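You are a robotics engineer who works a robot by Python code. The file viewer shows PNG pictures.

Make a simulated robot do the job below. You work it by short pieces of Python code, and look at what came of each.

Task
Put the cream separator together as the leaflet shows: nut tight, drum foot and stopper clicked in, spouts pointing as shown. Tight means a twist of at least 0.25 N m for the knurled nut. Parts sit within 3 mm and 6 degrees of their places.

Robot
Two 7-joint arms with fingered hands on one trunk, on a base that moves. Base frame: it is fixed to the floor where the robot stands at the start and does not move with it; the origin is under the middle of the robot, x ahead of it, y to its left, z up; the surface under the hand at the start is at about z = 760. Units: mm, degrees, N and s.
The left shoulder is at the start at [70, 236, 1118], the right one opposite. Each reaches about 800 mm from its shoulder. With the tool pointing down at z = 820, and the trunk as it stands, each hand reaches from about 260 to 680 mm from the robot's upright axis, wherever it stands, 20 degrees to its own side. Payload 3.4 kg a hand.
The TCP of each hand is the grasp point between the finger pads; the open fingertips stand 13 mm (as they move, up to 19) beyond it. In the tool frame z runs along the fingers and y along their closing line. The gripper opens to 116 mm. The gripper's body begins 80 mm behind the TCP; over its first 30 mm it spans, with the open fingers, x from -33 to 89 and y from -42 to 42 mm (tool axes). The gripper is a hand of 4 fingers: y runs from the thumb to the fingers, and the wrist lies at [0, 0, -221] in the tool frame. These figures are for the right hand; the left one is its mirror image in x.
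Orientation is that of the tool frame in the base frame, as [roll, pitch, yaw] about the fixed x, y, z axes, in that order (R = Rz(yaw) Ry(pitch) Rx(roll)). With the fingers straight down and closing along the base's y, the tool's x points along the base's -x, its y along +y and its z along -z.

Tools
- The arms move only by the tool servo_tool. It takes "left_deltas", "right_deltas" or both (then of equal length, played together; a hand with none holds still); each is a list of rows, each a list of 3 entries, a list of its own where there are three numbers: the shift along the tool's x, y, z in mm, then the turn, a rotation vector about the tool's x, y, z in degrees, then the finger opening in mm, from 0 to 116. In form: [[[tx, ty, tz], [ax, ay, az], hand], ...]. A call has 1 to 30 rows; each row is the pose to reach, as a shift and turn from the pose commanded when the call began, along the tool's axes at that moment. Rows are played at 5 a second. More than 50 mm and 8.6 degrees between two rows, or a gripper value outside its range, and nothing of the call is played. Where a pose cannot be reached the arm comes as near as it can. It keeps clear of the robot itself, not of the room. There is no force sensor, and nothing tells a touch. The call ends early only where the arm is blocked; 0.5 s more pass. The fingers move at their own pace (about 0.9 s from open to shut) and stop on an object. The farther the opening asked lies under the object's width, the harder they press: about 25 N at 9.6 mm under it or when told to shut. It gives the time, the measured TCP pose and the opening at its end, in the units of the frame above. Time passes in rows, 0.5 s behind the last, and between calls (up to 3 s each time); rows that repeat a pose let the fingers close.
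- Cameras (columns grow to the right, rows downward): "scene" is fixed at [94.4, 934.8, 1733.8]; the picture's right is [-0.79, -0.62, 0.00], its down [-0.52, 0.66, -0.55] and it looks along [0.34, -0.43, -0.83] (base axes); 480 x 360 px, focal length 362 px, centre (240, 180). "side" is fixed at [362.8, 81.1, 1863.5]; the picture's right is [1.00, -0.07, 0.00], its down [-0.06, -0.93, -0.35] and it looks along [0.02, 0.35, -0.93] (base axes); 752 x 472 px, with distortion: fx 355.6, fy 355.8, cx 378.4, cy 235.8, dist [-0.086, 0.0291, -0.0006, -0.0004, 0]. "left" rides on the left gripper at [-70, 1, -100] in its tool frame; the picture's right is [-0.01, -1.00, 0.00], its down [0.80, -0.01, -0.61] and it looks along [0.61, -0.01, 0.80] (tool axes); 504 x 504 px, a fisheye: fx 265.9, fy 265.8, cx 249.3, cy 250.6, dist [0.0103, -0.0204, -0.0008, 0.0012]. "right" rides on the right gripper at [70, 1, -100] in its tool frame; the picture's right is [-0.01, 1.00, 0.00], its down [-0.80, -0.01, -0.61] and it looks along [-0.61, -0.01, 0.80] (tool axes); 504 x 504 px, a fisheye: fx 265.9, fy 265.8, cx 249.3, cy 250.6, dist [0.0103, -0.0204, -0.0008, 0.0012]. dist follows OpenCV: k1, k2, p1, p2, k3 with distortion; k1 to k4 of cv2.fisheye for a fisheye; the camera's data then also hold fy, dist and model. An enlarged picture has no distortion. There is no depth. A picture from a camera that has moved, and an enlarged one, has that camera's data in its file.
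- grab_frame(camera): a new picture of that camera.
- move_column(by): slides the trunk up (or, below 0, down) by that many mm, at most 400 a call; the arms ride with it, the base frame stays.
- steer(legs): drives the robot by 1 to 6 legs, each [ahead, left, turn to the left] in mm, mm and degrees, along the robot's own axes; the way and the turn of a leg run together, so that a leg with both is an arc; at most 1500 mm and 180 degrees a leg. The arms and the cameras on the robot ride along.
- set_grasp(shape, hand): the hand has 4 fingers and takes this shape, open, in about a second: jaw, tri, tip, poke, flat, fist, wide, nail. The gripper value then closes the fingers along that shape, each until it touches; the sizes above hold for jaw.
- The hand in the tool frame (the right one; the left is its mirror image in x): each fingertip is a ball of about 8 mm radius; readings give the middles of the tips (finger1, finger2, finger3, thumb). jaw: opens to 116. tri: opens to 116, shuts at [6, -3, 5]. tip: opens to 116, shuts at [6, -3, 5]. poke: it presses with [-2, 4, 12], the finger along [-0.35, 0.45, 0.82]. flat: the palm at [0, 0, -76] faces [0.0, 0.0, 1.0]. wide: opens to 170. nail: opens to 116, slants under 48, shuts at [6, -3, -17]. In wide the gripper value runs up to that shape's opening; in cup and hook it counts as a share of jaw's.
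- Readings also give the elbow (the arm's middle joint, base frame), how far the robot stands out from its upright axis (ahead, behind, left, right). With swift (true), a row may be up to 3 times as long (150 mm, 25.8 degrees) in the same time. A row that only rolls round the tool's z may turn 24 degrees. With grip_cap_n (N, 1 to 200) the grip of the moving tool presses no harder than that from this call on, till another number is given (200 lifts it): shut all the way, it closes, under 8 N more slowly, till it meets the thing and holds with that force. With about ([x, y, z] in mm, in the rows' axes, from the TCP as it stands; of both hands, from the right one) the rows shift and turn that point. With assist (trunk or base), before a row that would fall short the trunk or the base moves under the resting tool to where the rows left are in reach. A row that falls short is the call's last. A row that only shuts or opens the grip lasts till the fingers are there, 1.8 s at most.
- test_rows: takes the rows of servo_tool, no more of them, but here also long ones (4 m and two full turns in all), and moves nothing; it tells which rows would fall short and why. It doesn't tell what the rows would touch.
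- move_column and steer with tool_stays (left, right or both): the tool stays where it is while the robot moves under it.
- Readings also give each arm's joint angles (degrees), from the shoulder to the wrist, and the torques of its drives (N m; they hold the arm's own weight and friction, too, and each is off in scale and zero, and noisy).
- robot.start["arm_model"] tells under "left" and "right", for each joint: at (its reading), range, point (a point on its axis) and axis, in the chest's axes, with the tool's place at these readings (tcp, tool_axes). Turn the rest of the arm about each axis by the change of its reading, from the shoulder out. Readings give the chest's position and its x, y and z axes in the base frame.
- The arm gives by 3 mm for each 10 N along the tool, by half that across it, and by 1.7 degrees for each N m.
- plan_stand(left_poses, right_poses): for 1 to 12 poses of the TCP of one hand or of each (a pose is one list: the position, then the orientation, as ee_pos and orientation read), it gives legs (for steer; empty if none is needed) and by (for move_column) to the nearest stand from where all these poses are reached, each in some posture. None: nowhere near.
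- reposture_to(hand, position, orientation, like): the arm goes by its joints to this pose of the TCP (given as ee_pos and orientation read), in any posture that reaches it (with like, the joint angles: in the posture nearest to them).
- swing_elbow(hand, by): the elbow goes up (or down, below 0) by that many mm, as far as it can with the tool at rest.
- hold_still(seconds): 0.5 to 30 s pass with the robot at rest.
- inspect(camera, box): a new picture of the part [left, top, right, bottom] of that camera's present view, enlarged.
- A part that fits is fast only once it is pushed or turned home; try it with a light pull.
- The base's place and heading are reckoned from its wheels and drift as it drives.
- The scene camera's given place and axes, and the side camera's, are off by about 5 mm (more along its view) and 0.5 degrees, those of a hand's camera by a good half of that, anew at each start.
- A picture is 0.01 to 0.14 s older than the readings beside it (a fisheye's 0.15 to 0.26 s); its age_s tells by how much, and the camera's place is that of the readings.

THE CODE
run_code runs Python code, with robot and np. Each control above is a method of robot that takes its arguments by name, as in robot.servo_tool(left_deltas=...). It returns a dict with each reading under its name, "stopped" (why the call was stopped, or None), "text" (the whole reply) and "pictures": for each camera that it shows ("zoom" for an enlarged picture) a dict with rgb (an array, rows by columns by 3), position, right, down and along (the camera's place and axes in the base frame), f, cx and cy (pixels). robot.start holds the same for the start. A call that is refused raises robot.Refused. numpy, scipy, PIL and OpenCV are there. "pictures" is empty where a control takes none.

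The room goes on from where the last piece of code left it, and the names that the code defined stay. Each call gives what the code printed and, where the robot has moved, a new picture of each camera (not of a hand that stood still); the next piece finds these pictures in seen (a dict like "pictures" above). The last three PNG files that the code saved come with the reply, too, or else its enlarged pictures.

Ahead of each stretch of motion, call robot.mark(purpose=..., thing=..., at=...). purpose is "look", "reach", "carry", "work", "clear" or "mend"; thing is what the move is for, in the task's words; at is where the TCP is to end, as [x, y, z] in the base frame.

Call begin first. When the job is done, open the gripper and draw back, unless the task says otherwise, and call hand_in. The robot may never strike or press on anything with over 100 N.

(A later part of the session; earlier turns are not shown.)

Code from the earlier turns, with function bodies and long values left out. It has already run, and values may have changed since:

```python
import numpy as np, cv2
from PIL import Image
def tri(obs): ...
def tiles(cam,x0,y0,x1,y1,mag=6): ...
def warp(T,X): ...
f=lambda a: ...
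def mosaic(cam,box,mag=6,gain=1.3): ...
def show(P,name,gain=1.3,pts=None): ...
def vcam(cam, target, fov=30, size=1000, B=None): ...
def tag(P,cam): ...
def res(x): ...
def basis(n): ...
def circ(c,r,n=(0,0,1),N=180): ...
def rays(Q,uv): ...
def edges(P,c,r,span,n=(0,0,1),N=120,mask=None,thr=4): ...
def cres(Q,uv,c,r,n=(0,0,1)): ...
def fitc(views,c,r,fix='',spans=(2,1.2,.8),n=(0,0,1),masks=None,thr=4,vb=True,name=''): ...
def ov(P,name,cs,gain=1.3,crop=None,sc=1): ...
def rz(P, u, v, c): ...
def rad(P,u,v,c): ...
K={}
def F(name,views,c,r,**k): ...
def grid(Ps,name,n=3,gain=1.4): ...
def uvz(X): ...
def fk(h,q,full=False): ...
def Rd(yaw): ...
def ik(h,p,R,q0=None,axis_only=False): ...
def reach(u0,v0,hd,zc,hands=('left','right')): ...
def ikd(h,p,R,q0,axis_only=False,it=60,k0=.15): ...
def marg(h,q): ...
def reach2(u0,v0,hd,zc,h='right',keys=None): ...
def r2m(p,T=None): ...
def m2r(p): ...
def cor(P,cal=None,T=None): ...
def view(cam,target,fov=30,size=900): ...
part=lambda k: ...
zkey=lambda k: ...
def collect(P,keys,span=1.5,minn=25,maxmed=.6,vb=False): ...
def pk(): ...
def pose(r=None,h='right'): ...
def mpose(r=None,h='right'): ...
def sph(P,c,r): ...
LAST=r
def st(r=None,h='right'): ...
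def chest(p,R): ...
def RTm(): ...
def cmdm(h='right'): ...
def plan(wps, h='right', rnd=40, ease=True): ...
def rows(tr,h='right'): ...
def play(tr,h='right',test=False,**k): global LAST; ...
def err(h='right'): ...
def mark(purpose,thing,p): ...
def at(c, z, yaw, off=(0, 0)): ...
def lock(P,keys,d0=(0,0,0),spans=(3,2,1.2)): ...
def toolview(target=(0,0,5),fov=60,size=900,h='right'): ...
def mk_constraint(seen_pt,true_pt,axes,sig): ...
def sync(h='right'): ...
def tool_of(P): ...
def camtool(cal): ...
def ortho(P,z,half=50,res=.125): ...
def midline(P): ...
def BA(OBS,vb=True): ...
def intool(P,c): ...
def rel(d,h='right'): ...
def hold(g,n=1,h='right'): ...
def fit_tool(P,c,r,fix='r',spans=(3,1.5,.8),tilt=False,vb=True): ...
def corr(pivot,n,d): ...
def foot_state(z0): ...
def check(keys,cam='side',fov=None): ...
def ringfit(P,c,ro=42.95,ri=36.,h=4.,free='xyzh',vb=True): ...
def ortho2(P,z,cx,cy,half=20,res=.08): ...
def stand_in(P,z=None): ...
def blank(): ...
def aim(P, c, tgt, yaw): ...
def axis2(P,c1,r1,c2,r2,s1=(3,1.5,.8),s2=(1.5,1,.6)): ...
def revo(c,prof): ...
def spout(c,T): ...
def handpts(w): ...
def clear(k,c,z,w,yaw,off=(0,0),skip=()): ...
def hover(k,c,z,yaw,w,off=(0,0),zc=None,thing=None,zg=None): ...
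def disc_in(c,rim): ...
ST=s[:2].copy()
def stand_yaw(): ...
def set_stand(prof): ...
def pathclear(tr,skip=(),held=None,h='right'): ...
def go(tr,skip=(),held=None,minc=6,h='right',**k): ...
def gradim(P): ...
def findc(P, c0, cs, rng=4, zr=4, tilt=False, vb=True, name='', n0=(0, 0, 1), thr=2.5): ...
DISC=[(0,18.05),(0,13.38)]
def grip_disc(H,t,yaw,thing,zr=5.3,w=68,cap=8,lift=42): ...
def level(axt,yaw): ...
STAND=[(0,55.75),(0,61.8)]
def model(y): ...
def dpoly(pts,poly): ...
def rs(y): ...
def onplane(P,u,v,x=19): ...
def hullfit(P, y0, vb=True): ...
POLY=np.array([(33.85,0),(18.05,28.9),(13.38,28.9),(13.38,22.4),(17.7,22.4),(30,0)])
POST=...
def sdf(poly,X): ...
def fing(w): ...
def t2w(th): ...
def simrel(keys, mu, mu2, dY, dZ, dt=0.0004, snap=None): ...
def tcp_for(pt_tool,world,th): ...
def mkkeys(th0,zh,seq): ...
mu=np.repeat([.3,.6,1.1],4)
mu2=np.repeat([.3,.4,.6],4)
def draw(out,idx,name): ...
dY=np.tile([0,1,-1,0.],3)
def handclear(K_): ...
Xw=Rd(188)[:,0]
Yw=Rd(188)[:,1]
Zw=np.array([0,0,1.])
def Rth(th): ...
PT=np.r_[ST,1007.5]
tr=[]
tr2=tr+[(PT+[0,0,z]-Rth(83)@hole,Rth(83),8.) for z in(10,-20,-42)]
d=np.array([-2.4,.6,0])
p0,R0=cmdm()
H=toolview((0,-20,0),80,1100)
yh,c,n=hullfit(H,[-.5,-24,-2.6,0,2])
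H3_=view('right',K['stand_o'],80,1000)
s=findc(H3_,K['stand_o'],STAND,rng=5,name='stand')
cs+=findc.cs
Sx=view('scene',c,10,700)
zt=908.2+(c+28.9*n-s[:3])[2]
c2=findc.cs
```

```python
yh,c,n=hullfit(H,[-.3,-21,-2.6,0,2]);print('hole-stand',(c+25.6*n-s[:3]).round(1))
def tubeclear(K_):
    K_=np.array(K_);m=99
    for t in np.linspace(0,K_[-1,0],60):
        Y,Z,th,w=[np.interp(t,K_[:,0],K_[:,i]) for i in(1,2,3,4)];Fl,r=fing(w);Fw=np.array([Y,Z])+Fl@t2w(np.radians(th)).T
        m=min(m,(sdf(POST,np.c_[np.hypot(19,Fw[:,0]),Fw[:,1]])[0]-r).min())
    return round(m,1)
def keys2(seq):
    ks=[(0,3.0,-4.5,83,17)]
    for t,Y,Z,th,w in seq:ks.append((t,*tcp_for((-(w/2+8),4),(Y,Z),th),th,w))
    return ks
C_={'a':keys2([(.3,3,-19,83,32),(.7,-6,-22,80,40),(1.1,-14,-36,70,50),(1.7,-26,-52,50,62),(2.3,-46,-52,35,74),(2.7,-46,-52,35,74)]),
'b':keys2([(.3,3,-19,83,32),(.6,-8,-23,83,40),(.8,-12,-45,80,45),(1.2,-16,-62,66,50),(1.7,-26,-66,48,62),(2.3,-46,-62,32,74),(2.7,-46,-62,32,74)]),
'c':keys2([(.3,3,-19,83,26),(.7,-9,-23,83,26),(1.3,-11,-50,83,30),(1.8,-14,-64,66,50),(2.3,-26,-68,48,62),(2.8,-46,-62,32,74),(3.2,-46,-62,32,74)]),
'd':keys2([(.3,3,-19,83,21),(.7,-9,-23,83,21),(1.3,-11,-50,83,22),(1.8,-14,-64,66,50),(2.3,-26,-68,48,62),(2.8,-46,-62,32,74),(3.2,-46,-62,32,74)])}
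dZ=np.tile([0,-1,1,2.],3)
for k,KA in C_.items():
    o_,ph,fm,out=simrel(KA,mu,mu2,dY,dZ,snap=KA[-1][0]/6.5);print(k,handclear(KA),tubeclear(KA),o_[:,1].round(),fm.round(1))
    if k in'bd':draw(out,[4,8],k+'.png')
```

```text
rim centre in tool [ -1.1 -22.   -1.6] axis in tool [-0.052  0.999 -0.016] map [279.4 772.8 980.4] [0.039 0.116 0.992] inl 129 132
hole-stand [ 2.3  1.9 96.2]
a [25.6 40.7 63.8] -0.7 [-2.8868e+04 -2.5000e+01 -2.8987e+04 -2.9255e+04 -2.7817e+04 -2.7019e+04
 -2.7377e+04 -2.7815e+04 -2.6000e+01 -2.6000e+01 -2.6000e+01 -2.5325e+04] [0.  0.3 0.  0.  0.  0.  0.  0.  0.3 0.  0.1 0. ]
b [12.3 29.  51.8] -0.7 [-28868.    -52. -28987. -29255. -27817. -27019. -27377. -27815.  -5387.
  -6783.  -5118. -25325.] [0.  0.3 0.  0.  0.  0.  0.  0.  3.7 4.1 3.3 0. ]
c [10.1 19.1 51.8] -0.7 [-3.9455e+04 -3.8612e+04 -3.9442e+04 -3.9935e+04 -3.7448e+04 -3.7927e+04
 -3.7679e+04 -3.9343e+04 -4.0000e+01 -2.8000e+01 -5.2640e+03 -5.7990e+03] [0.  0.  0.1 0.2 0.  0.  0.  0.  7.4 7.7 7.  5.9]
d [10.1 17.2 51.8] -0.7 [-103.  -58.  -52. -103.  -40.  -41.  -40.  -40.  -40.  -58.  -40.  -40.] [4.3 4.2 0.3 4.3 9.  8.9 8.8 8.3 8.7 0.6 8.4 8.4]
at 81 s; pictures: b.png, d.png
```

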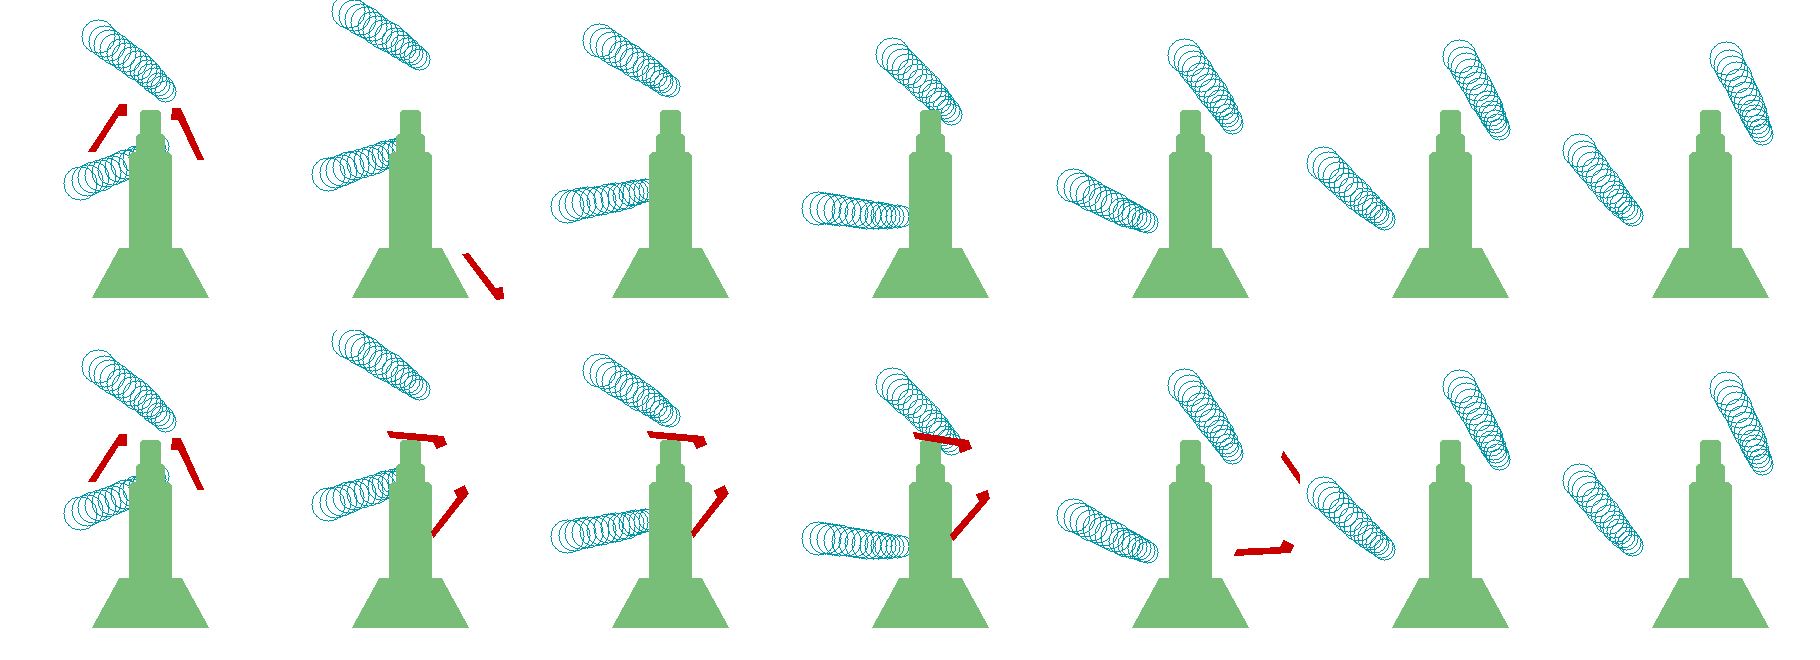

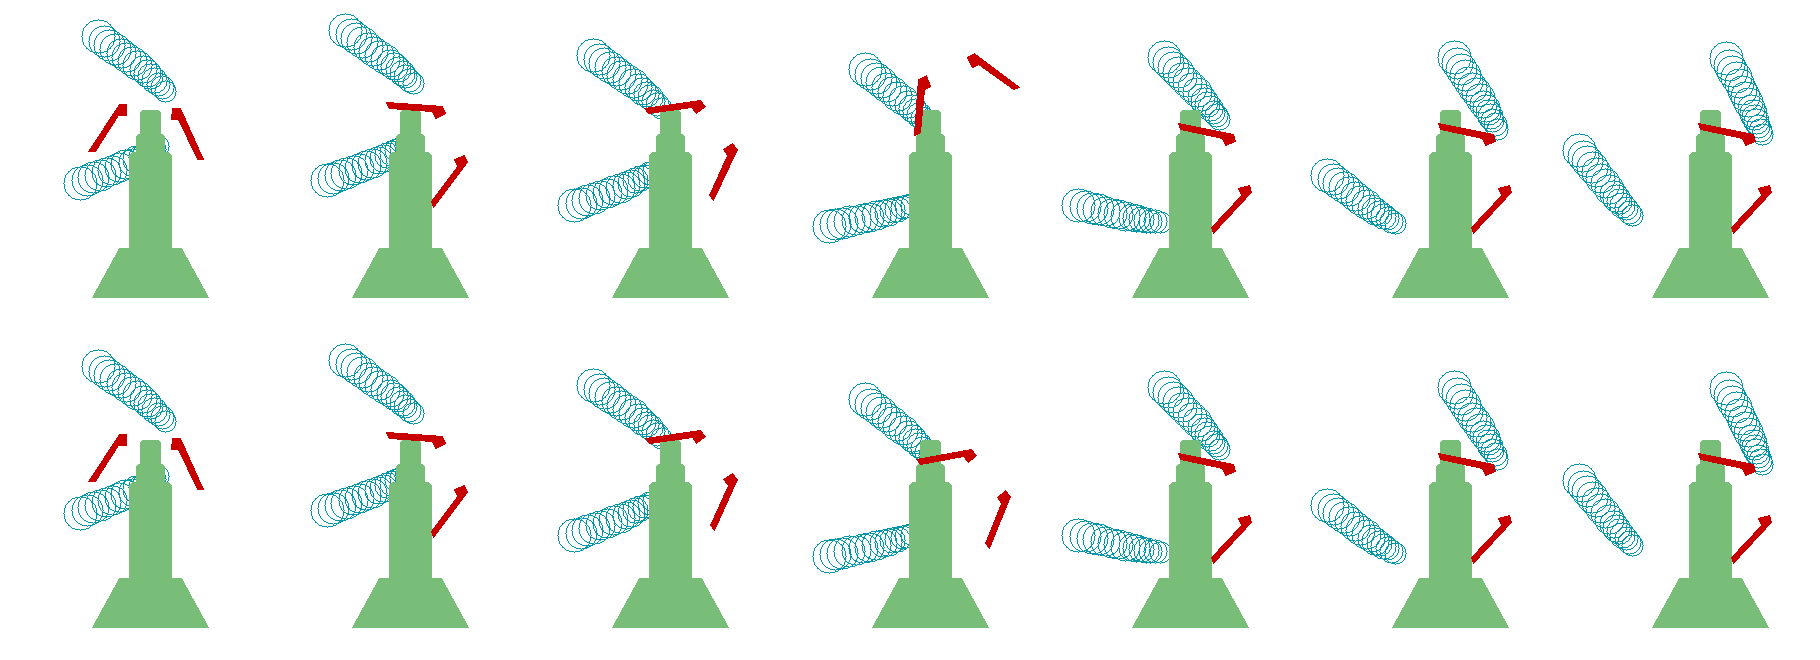

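```python
p0,R0=cmdm();hv=np.array([0,3,-2.]);h0=p0+R0@hv;h1=h0-4.0*Yw+[0,0,.5];mark('mend','steel disc',h1-[0,0,16]-Rth(72)@hv)
tr=[((h0+h1)/2-Rth(77.5)@hv,Rth(77.5),8.),(h1-Rth(72)@hv,Rth(72),8.)]+[(h1-[0,0,z]-Rth(72)@hv,Rth(72),8.) for z in(3,7,11,15)]
play(tr)
def side_state():
    global yh
    H=toolview((0,-20,0),80,1100);yh,c,n=hullfit(H,yh);cs=hullfit.cs
    P=view('right',K['stand_o'],80,1000);s=findc(P,K['stand_o'],STAND,rng=5,name='stand');cs+=findc.cs;B=np.array([Xw,Yw,Zw]);pt=s[:3]+[0,0,99.3];p,R=tool_of(H)
    tp=np.mean(LAST['right_fingertips'][2:],0)
    print('hole XYZ',(B@(c+25.6*n-pt)).round(1),'tcp',(B@(p-pt)).round(1),'tips',(B@(p+R@tp-pt)).round(1),'axis',(B@n).round(2))
    Sx=view('scene',c,10,700);findc(Sx,K['stand_o'],STAND,zr=0,name='stand (scene)')
    grid([ov(H,None,cs,crop=(150,200,850,900)),ov(Sx,None,[])],'a.png',2)
side_state()
```

```text
t 82.7 stop None map [280.2 770.9 990.4] rpy [ 108.1   -0.3 -172. ] w 18.3 [[18.9, 10.7, 3.2], [-18.9, 13.7, 3.5], [-19.3, -5.8, -0.4], [18.0, -11.9, 1.0]] q [47.9, 44.7, -72.0, 112.9, 19.0, -22.4, 42.0] chest [-59.8, 368.4, 1215.4]
   meas-cmd [ 1.44 -1.97  1.74] [-0.09  0.28  0.03] rows 6
rim centre in tool [  2.8 -24.4  -3.2] axis in tool [-0.096  0.993  0.073] map [279.3 761.6 966.7] [0.045 0.387 0.921] inl 42 70
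stand map [280.4 774.1 906.7] in tool [ -0.26 -77.63  27.09] tilt [0. 0.] inl 110 / 240 score 2.90
hole XYZ [  0.3  -2.6 -15.7] tcp [ -0.   -1.7 -17.1] tips [ -0.7  -4.1 -25.6] axis [-0.1   0.38  0.92]
stand (scene) map [280.9 772.9 908.4] in tool  tilt [0. 0.] inl 154 / 240 score 2.98
at 83 s; pictures: scene, right, side, a.png
```

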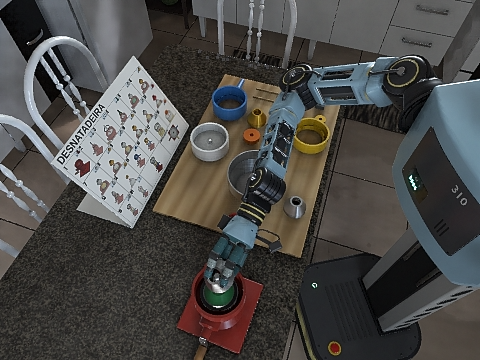

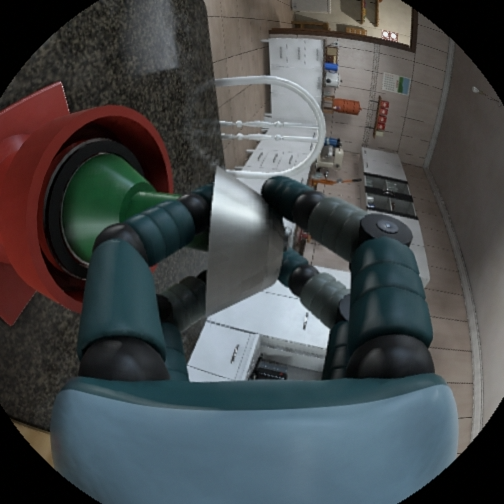

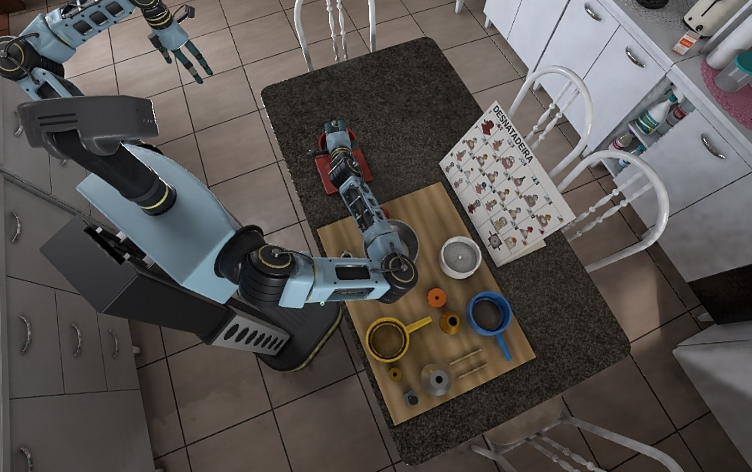

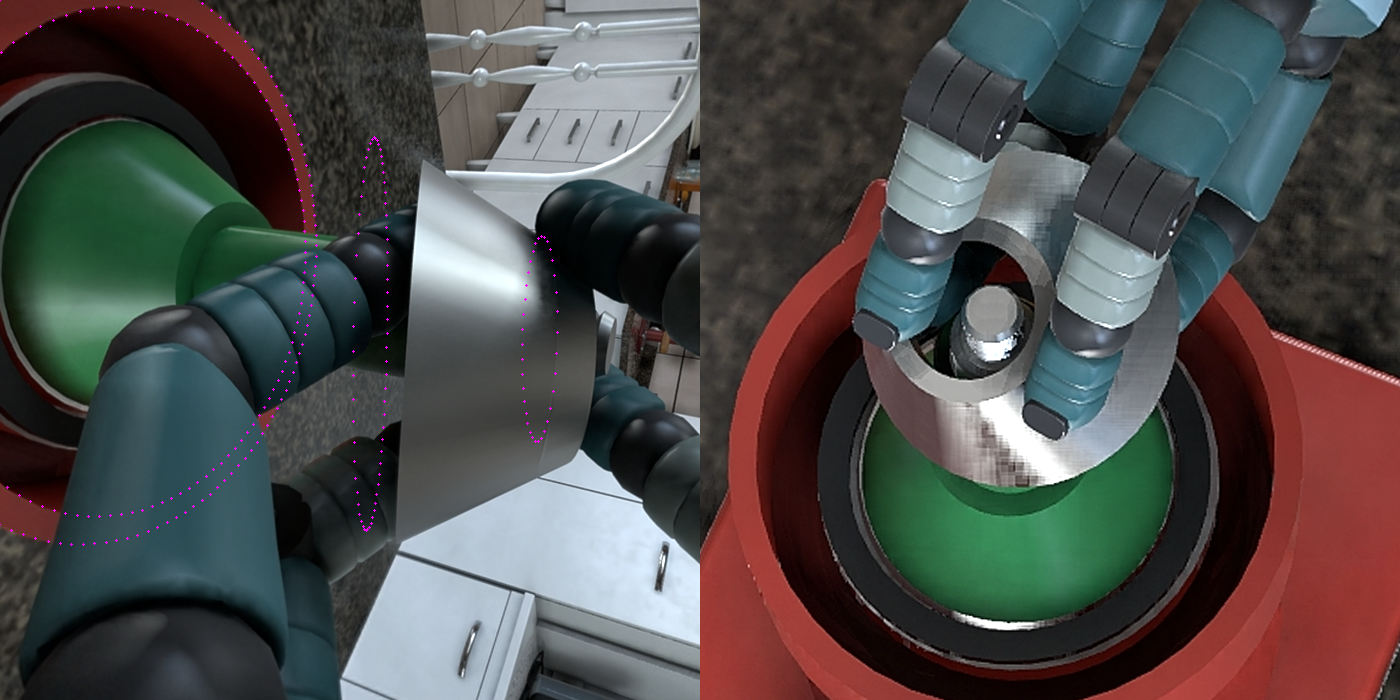

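```python
yh=np.array([-1,-17,-3,-5,-8.]);side_state()
import re
def simrel2(keys,mu,mu2,dY,dZ,hole0,ph0,dph,snap=None):
    src=_SRC.replace("ph=np.full(N,np.pi/2-th-np.radians(3))","ph=np.radians(ph0+dph)").replace("c=keys[0,1:3]+t2w(th)@[-22.5,-2.8]+off+14*A(ph)","c=np.array(hole0)+off-11.6*A(ph)")
```

```text
rim centre in tool [ -0.8 -18.8  -3.3] axis in tool [-0.159  0.984  0.08 ] map [282.6 763.6 972. ] [0.107 0.4   0.91 ] inl 121 127
stand map [280.4 774.1 906.7] in tool [ -0.25 -77.64  27.1 ] tilt [0. 0.] inl 107 / 240 score 2.88
hole XYZ [ -4.9  -0.9 -10.6] tcp [ -0.   -1.7 -17.1] tips [ -0.7  -4.1 -25.6] axis [-0.16  0.38  0.91]
stand (scene) map [280.9 772.9 908.4] in tool  tilt [0. 0.] inl 144 / 240 score 2.79
at 83 s; pictures: a.png
```

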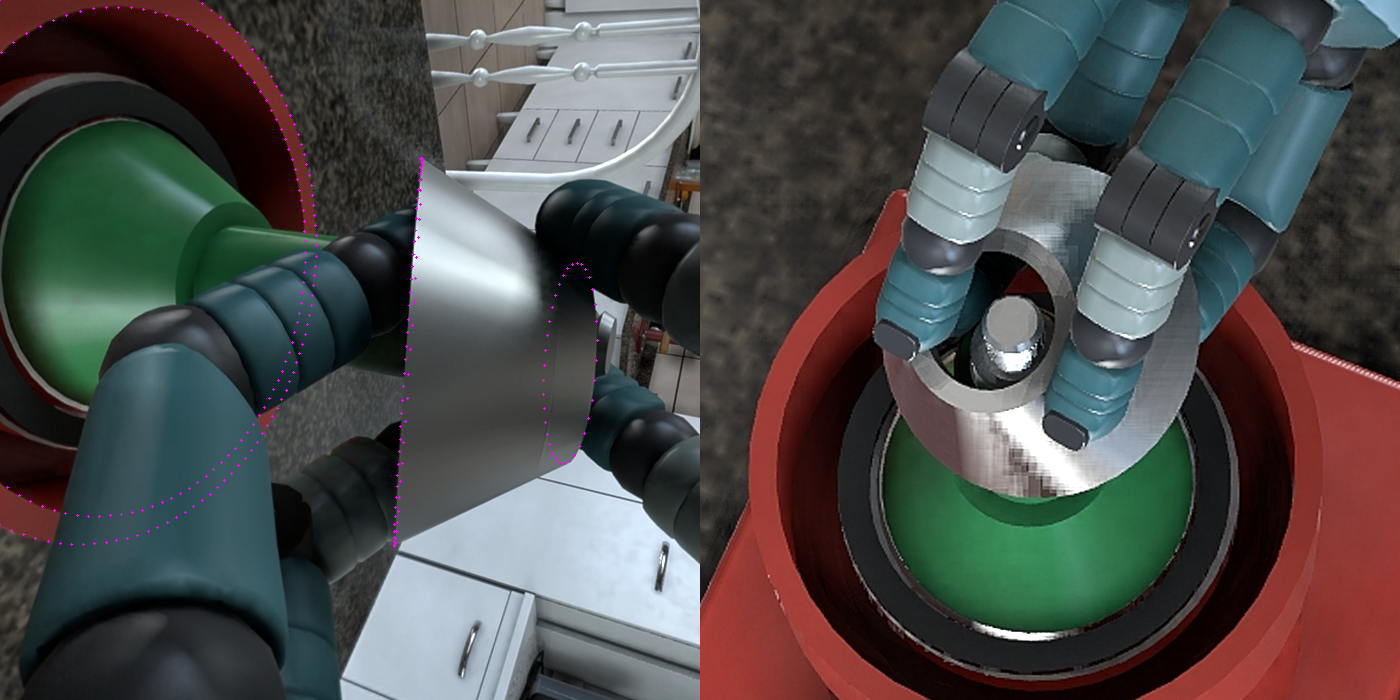

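```python
def simrel(keys,mu,mu2,dY,dZ,dt=4e-4,snap=None,hole0=(-.9,-10.6),ph0=22.7):
    keys=np.array(keys,float);N=len(mu);off=np.c_[dY,dZ];ph=np.full(N,np.radians(ph0))
    A=lambda ph:np.c_[np.sin(ph),np.cos(ph)]
    c=np.array(hole0)+off-11.6*A(ph);v=np.zeros((N,2));om=np.zeros(N);k=6e5;cd=250;I=330
    DP=np.vstack([POLY,POLY*[-1,1]]);PP=np.vstack([POST[1:9],POST[1:9]*[-1,1]]);nf=30;st=np.zeros((N,nf+len(DP)+len(PP)));mus=np.c_[np.repeat(mu[:,None],nf,1),np.repeat(mu2[:,None],len(DP)+len(PP),1)]
    Fp=None;fm=np.zeros(N);out=[];kk=np.r_[np.full(nf,k/6),np.full(len(DP)+len(PP),k)]
    for it in range(int(keys[-1,0]/dt)):
        t=it*dt;Y,Z,th,w=[np.interp(t,keys[:,0],keys[:,i]) for i in(1,2,3,4)];Fl,r=fing(w);r=r*min(1,.7+t*1.5);Fw=np.array([Y,Z])+Fl@t2w(np.radians(th)).T;vf=np.zeros_like(Fw) if Fp is None else (Fw-Fp)/dt;Fp=Fw
        a=A(ph);b=np.c_[a[:,1],-a[:,0]];o=c-14*a
        X=Fw[None]+off[:,None];d=X-o[:,None];s_=(d*a[:,None]).sum(-1);e=(d*b[:,None]).sum(-1);rho=np.hypot(19,e);L,g=sdf(POLY,np.stack([rho,s_],-1))
        n1=-((g[...,0]*e/rho)[...,None]*b[:,None]+g[...,1:2]*a[:,None]);pen1=r-L;x1=X+n1*L[...,None]
        x2=o[:,None]+DP[None,:,0:1]*b[:,None]+DP[None,:,1:2]*a[:,None];L,g=sdf(POST,np.stack([np.abs(x2[...,0]),x2[...,1]],-1));n2=np.stack([g[...,0]*np.sign(x2[...,0]),g[...,1]],-1);pen2=-L
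        x3=np.repeat(PP[None],N,0);d=x3-o[:,None];e=(d*b[:,None]).sum(-1);L,g=sdf(POLY,np.stack([np.abs(e),(d*a[:,None]).sum(-1)],-1));n3=-((g[...,0]*np.sign(e))[...,None]*b[:,None]+g[...,1:2]*a[:,None]);pen3=-L
        x=np.concatenate([x1,x2,x3],1);n=np.concatenate([n1,n2,n3],1);pen=np.concatenate([pen1,pen2,pen3],1);rr=x-c[:,None]
        vr=v[:,None]+om[:,None,None]*np.stack([rr[...,1],-rr[...,0]],-1);vr[:,:nf]-=vf
        fn=np.where(pen>0,np.maximum(kk*pen-cd*kk/k*(vr*n).sum(-1),0),0);tn=np.stack([n[...,1],-n[...,0]],-1);tn/=np.maximum(np.linalg.norm(tn,axis=-1),1e-6)[...,None];vt=(vr*tn).sum(-1)
        st=np.clip(st-kk*.5*vt*dt,-mus*fn,mus*fn);ft=np.clip(st-cd*.3*kk/k*vt,-mus*fn,mus*fn);Fc=fn[...,None]*n+ft[...,None]*tn
        v+=dt*(Fc.sum(1)+[0,-9810]);om+=dt*(rr[...,1]*Fc[...,0]-rr[...,0]*Fc[...,1]).sum(1)/I;c=c+v*dt;ph=ph+om*dt
        if t>.3:fm=np.maximum(fm,pen1.max(1))
        if snap and it%int(snap/dt)==0:out.append((Fw.copy(),r,x2.copy()))
    return c-14*A(ph),np.degrees(ph),fm,out
def keys3(seq):
    return [(0,*tcp_for((-16.5,4),(-2.5,-26),72),72,17)]+[(t,*tcp_for((-(w/2+8),4),(Y,Z),th),th,w) for t,Y,Z,th,w in seq]
C_={'a':keys3([(.3,-8,-29,72,24),(.7,-11,-45,72,34),(1.1,-14,-60,62,48),(1.6,-26,-66,46,62),(2.1,-46,-62,32,74),(2.5,-46,-62,32,74)]),
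'b':keys3([(.3,-7,-31,72,20),(.7,-9,-50,74,22),(1.1,-12,-63,66,44),(1.6,-26,-68,48,62),(2.1,-46,-62,32,74),(2.5,-46,-62,32,74)]),
'c':keys3([(.3,-8,-29,72,30),(.8,-14,-42,56,50),(1.3,-28,-50,40,66),(1.8,-48,-48,25,76),(2.2,-48,-48,25,76)])}
for k,KA in C_.items():
    o_,ph,fm,out=simrel(KA,mu,mu2,dY,dZ,snap=KA[-1][0]/6.5);print(k,handclear(KA),tubeclear(KA),o_[:,1].round(),ph.round(),fm.round(1))
    if k in'ac':draw(out,[4,8],k+'.png')
```

```text
a [12.7 30.5 51.8] 0.1 [ -52.  -52.  -52.  -52.  -52.  -52.  -52.  -52.  -52.  -52. -103.  -52.] [29. 29. 29. 29. 29. 29. 29. 29. 29. 29. -2. 29.] [0.2 0.2 0.2 0.3 0.2 0.2 0.3 0.3 0.3 0.2 0.2 0.4]
b [10.  24.  51.8] 0.1 [ -52. -103.  -52.  -52.  -52.  -52.  -52.  -52.  -52.  -52.  -52.  -52.] [27.  0. 28. 28. 28. 26. 28. 29. 29. 27. 27. 29.] [0.3 0.3 0.3 0.3 0.3 0.3 0.2 0.3 0.3 0.3 0.3 0.3]
c [27.8 44.2 56.8] 0.1 [-52. -52. -52. -52. -52. -52. -52. -52. -52. -52. -52. -52.] [29. 29. 29. 29. 29. 29. 29. 29. 29. 29. 29. 29.] [0.2 0.2 0.2 0.2 0.2 0.2 0.2 0.2 0.2 0.2 0.2 0.3]
at 83 s; pictures: a.png, c.png
```

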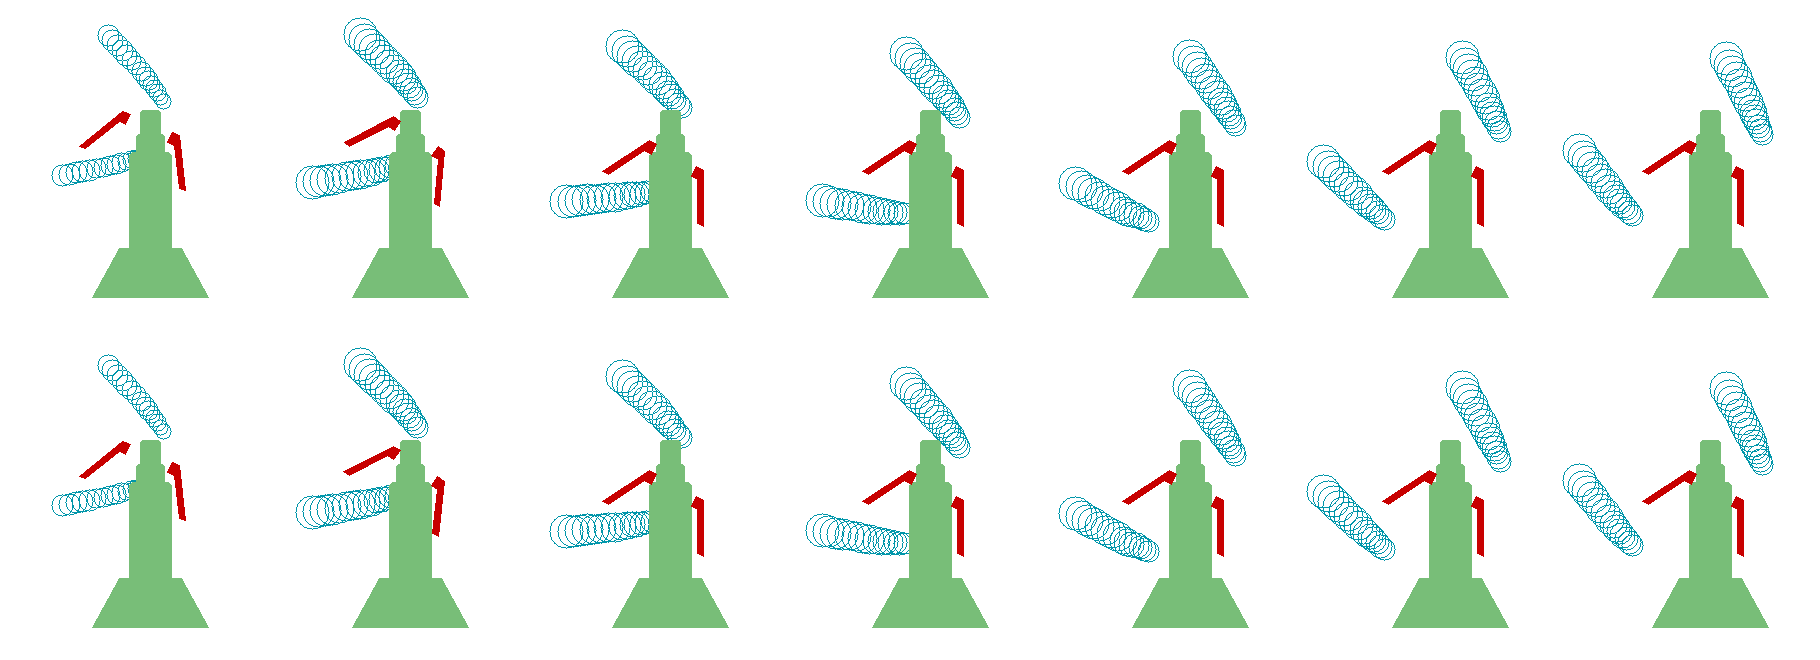

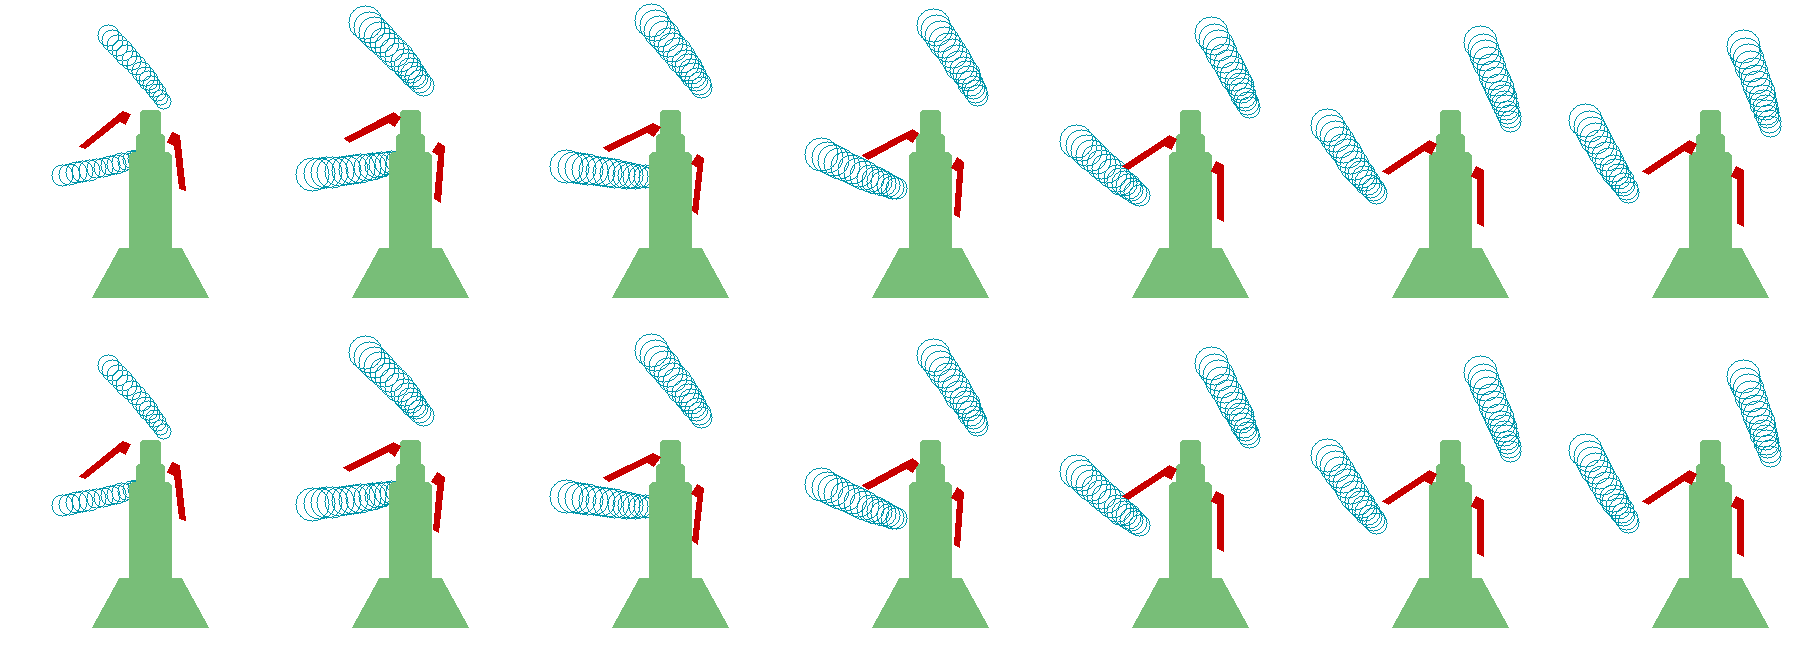

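```python
KA=np.array(keys3([(.4,-8,-29,72,24),(1.0,-11,-45,72,34),(1.4,-14,-60,62,48),(2.0,-26,-66,46,62),(2.6,-46,-62,32,74),(3.0,-51,-48,16,84),(3.4,-50,-30,0,84)]))
print(handclear(KA),tubeclear(KA))
tr=[]
for t in np.arange(.2,3.41,.2):
    Y,Z,th,w=[np.interp(t,KA[:,0],KA[:,i]) for i in(1,2,3,4)];tr.append((PT+Xw*1.8+Yw*(Y+.8)+[0,0,Z],Rth(th),w))
assert robot.test_rows(right_deltas=rows(tr))['text'].startswith('every')
mark('mend','steel disc',tr[-1][0]);play(tr)
H=toolview((0,0,25),75,1000);show(H,'a.png')
```

```text
[12.7 30.5 47.9] 0.1
t 86.7 stop None map [278.1 773.1 982.2] rpy [-179.9   -0.3 -172. ] w 83.2 [[19.0, 49.6, 4.1], [-18.7, 49.2, 4.4], [-19.4, -50.7, 5.6], [19.6, -50.1, 5.3]] q [87.5, 5.4, -88.7, 63.9, 87.4, -89.6, 9.7] chest [-60.3, 371.3, 1217.1]
   meas-cmd [-0.85 -0.32  0.73] [-0.09  0.28  0.03] rows 17
at 87 s; pictures: scene, right, side, a.png
```

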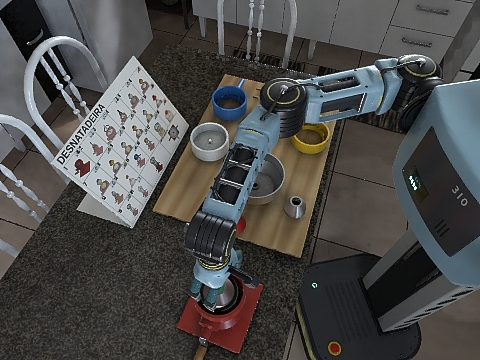

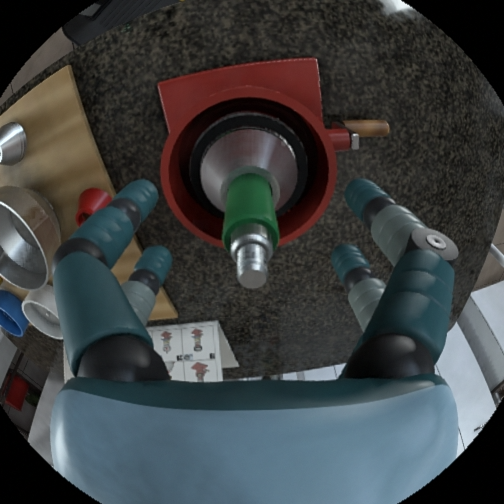

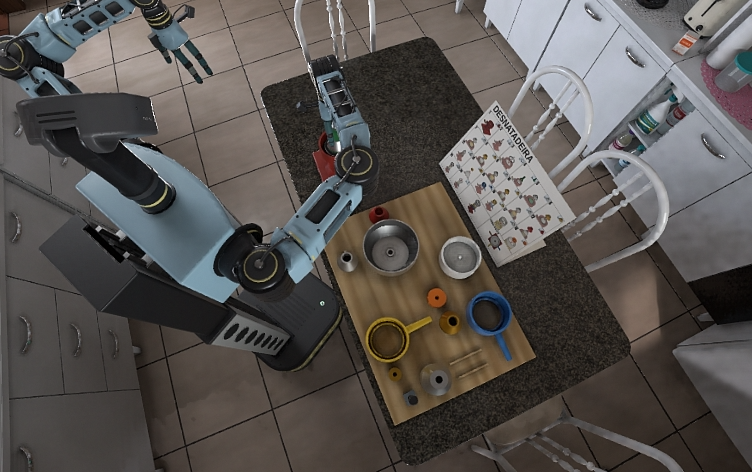

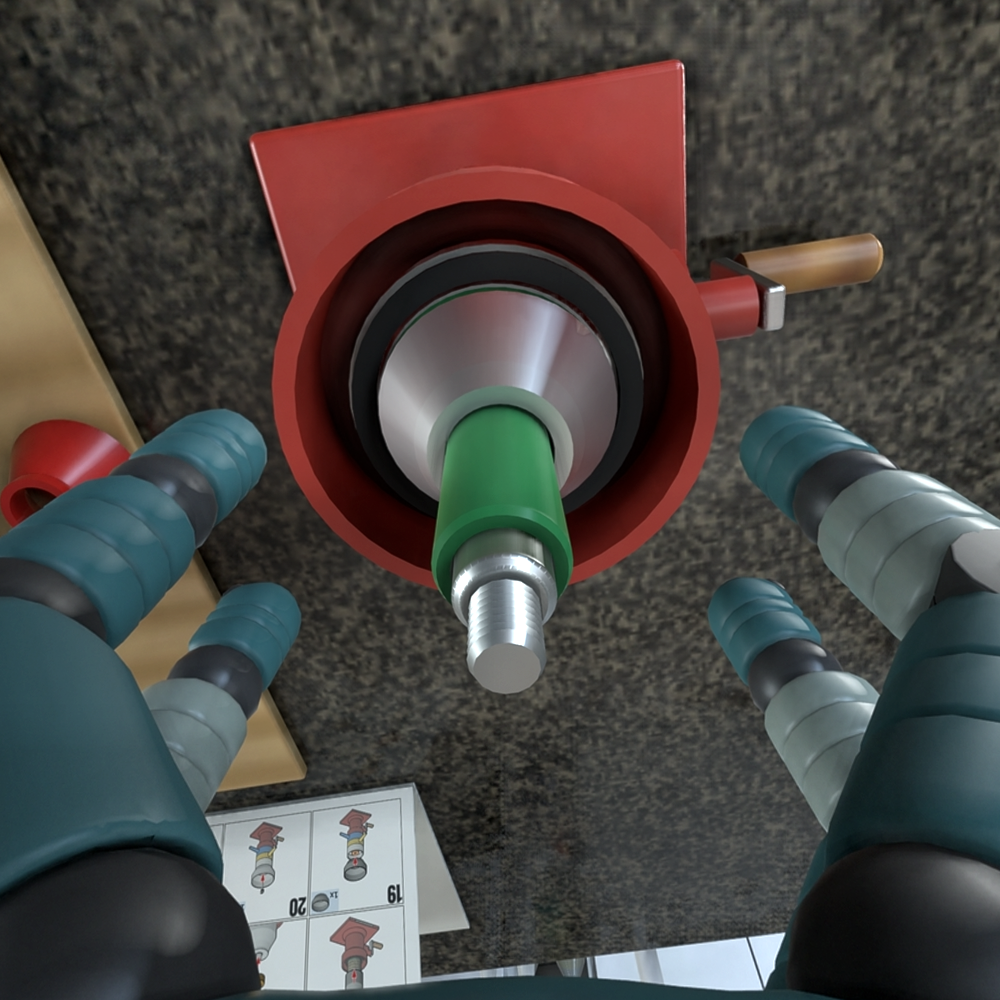

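```python
def stack_state(H,k,name='',zexp=None):
    s=findc(H,K['stand_o'],STAND,rng=5,name='stand');z=zexp if zexp else -10.7+7*k+28.9
    t=findc(H,s[:3]+[0,0,z],DISC+[(-28.9,33.85)],rng=2,zr=3,name=name);print('top-stand',(t[:3]-s[:3]).round(1),'expected',round(z,1));return s,t
s,t=stack_state(H,1,'disc 1')
check(['brass_o'],'side')
def leave(thing,z=1036,w=None):
    p0,R0=cmdm();mark('clear',thing,np.r_[p0[:2],z]);return plan([(np.r_[p0[:2],z],None,w,38)])
print({y:round(clear('brass',K['brass_o'],787,56,y),1) for y in range(150,220,5)})
p0=cmdm()[0];tg=np.r_[K['brass_o'][:2],832];dr=(tg-p0)*[1,1,0];dr/=np.linalg.norm(dr)
tr=plan([(np.r_[p0[:2],1042],188,None,38),(np.r_[p0[:2],1042]+dr*110,190,70),(tg-dr*50+[0,0,85],203,56),(tg+[0,0,35],203,56),(tg,203,56,30)],rnd=[18,60,40,20])
mark('reach','brass disc',tg-[0,0,35]);go(tr)
H=toolview((0,0,35),60,1000);t=findc(H,K['brass_o'],DISC,name='brass');ov(H,'a.png',findc.cs+[np.r_[t[:2],t[2]-28.9,33.85]],crop=(200,200,800,800));
```

```text
stand map [280.6 771.6 909.8] in tool [-1.25 -1.1  71.01] tilt [0. 0.] inl 193 / 240 score 3.73
disc 1 map [280.3 772.1 934.8] in tool [-0.98 -0.49 46.01] tilt [0. 0.] inl 179 / 360 score 3.24
top-stand [-0.3  0.5 25. ] expected 25.2
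brass_o side shift [0.07 0.01] good 67 /72
{150: -3.3, 155: 0.8, 160: 5.1, 165: np.float64(5.3), 170: np.float64(3.9), 175: np.float64(3.2), 180: np.float64(3.3), 185: np.float64(4.0), 190: np.float64(5.1), 195: np.float64(6.7), 200: np.float64(8.7), 205: np.float64(9.8), 210: np.float64(7.5), 215: 5.5}
clearance {'stand': (17.5, 0), 'blue': (18.3, 19), 'brass': (19.3, 19), 'yel': (37.1, 19), 'float': (38.0, 19)}
t 91.9 stop None map [586.1 200.2 833.2] rpy [-179.9   -0.2 -156.8] w 56.0 [[19.4, 36.2, 5.4], [-18.8, 36.6, 4.6], [-18.8, -36.4, 5.2], [19.0, -36.5, 4.3]] q [69.8, 98.9, -103.0, 88.2, 95.0, -57.4, -76.7] chest [-58.8, 368.3, 1215.2]
   meas-cmd [0.2  0.45 1.23] [-0.13  0.16  0.23] rows 20
brass map [583.3 200.5 811.8] in tool [ 2.52  0.05 17.87] tilt [0. 0.] inl 228 / 240 score 3.71
at 92 s; pictures: scene, right, side, a.png
```

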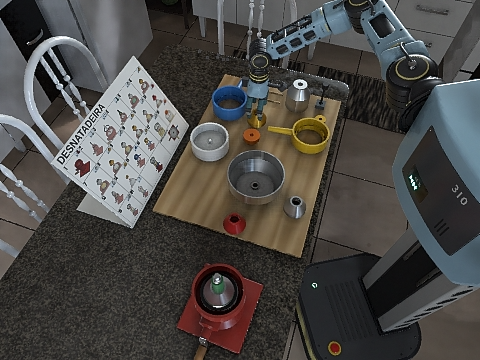

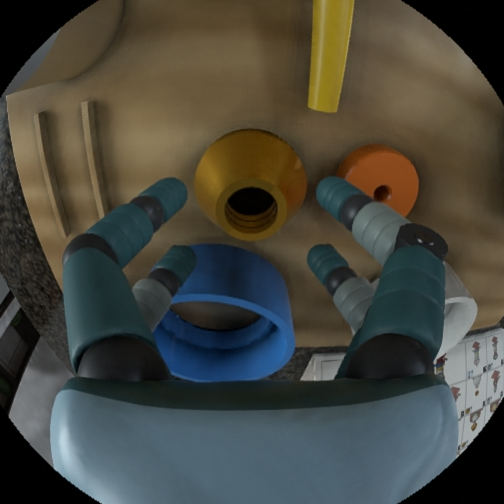

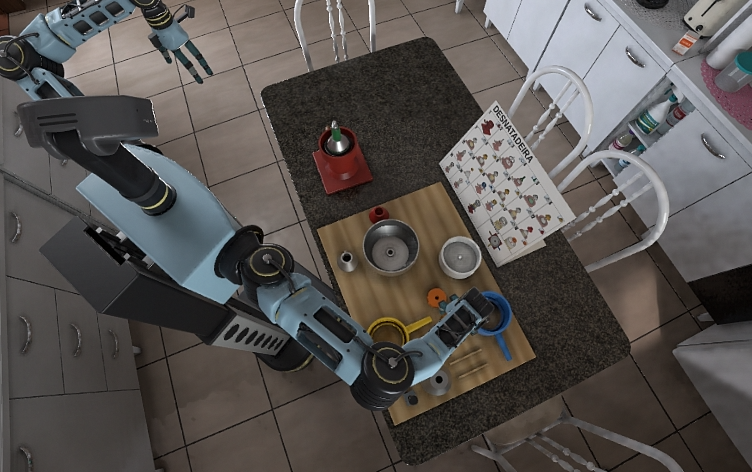

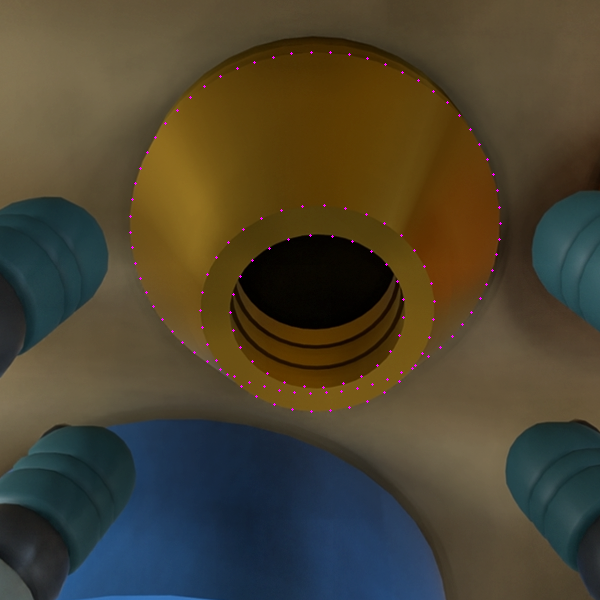

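```python
g=aim(H,t,(.4,.3,15.7-28.9),203);mark('reach','brass disc',g)
tr=plan([(g,203,54,14)]);tr+=[(tr[-1][0],tr[-1][1],25.)]
play(tr,grip_cap_n=4)
def inhand(z,name='',tilt=True,zr=6):
    P=toolview((0,0,0),70,1000);p,R=tool_of(P);t=findc(P,p+R@[.4,.3,z],DISC,name=name,tilt=tilt,zr=zr);return P,t
H,t=inhand(-13.2,'gripped',False);ia=ov(H,None,findc.cs,crop=(150,100,850,800));Image.fromarray(ia).save('a.png')
```

```text
t 93.7 stop None map [584.4 199.  801.5] rpy [-179.9   -0.2 -156.8] w 42.3 [[18.9, 29.1, 4.0], [-19.2, 28.9, 4.7], [-19.3, -28.9, 3.9], [19.1, -29.0, 4.1]] q [67.1, 95.3, -106.1, 84.8, 97.0, -51.8, -77.5] chest [-59.0, 368.6, 1215.2]
   meas-cmd [0.42 0.33 0.59] [-0.13  0.16  0.23] rows 4
gripped map [583.1 199.9 812.9] in tool [ -0.08   0.36 -12.37] tilt [0. 0.] inl 221 / 240 score 3.83
at 94 s; pictures: scene, right, side, a.png
```

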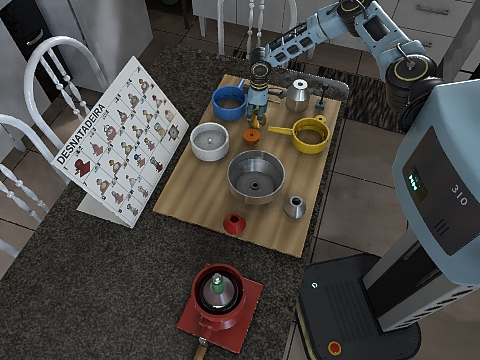

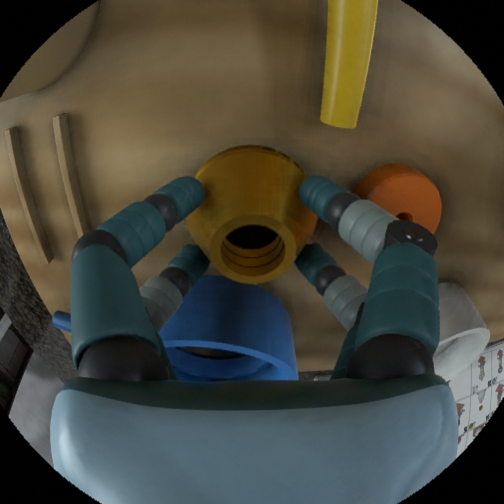

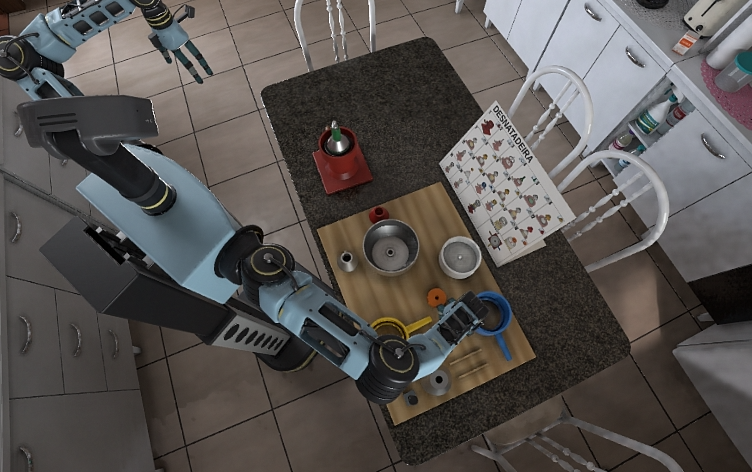

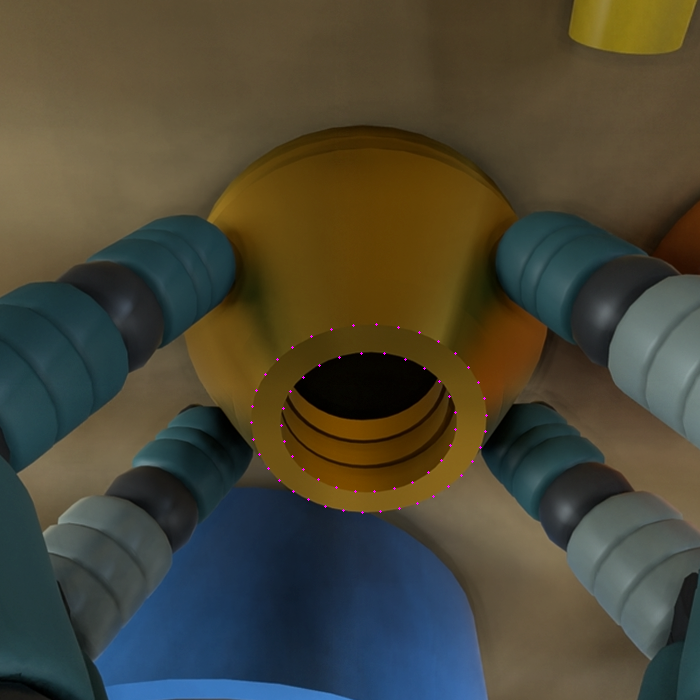

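```python
mark('carry','brass disc',np.r_[ST,933])
play(plan([(g+[0,0,20],None,None,7)],ease=False))
H,t=inhand(-12.4,'lifted');ia=ov(H,None,findc.cs,crop=(150,100,850,800));Image.fromarray(ia).save('a.png')
```

```text
t 95.0 stop None map [585.4 200.  819.4] rpy [ 180.    -0.2 -156.8] w 28.6 [[19.7, 19.9, 3.5], [-19.3, 19.8, 3.5], [-18.7, -20.1, 4.4], [19.4, -20.9, 4.1]] q [68.1, 97.8, -103.6, 87.2, 95.7, -55.1, -76.9] chest [-58.7, 368.4, 1215.2]
   meas-cmd [ 1.43  1.33 -1.51] [-0.04  0.2   0.23] rows 3
lifted map [588.7 202.5 826.1] in tool [-4.09  1.17 -7.52] tilt [2.1 6. ] inl 32 / 240 score 1.96
at 95 s; pictures: scene, right, side, a.png
```

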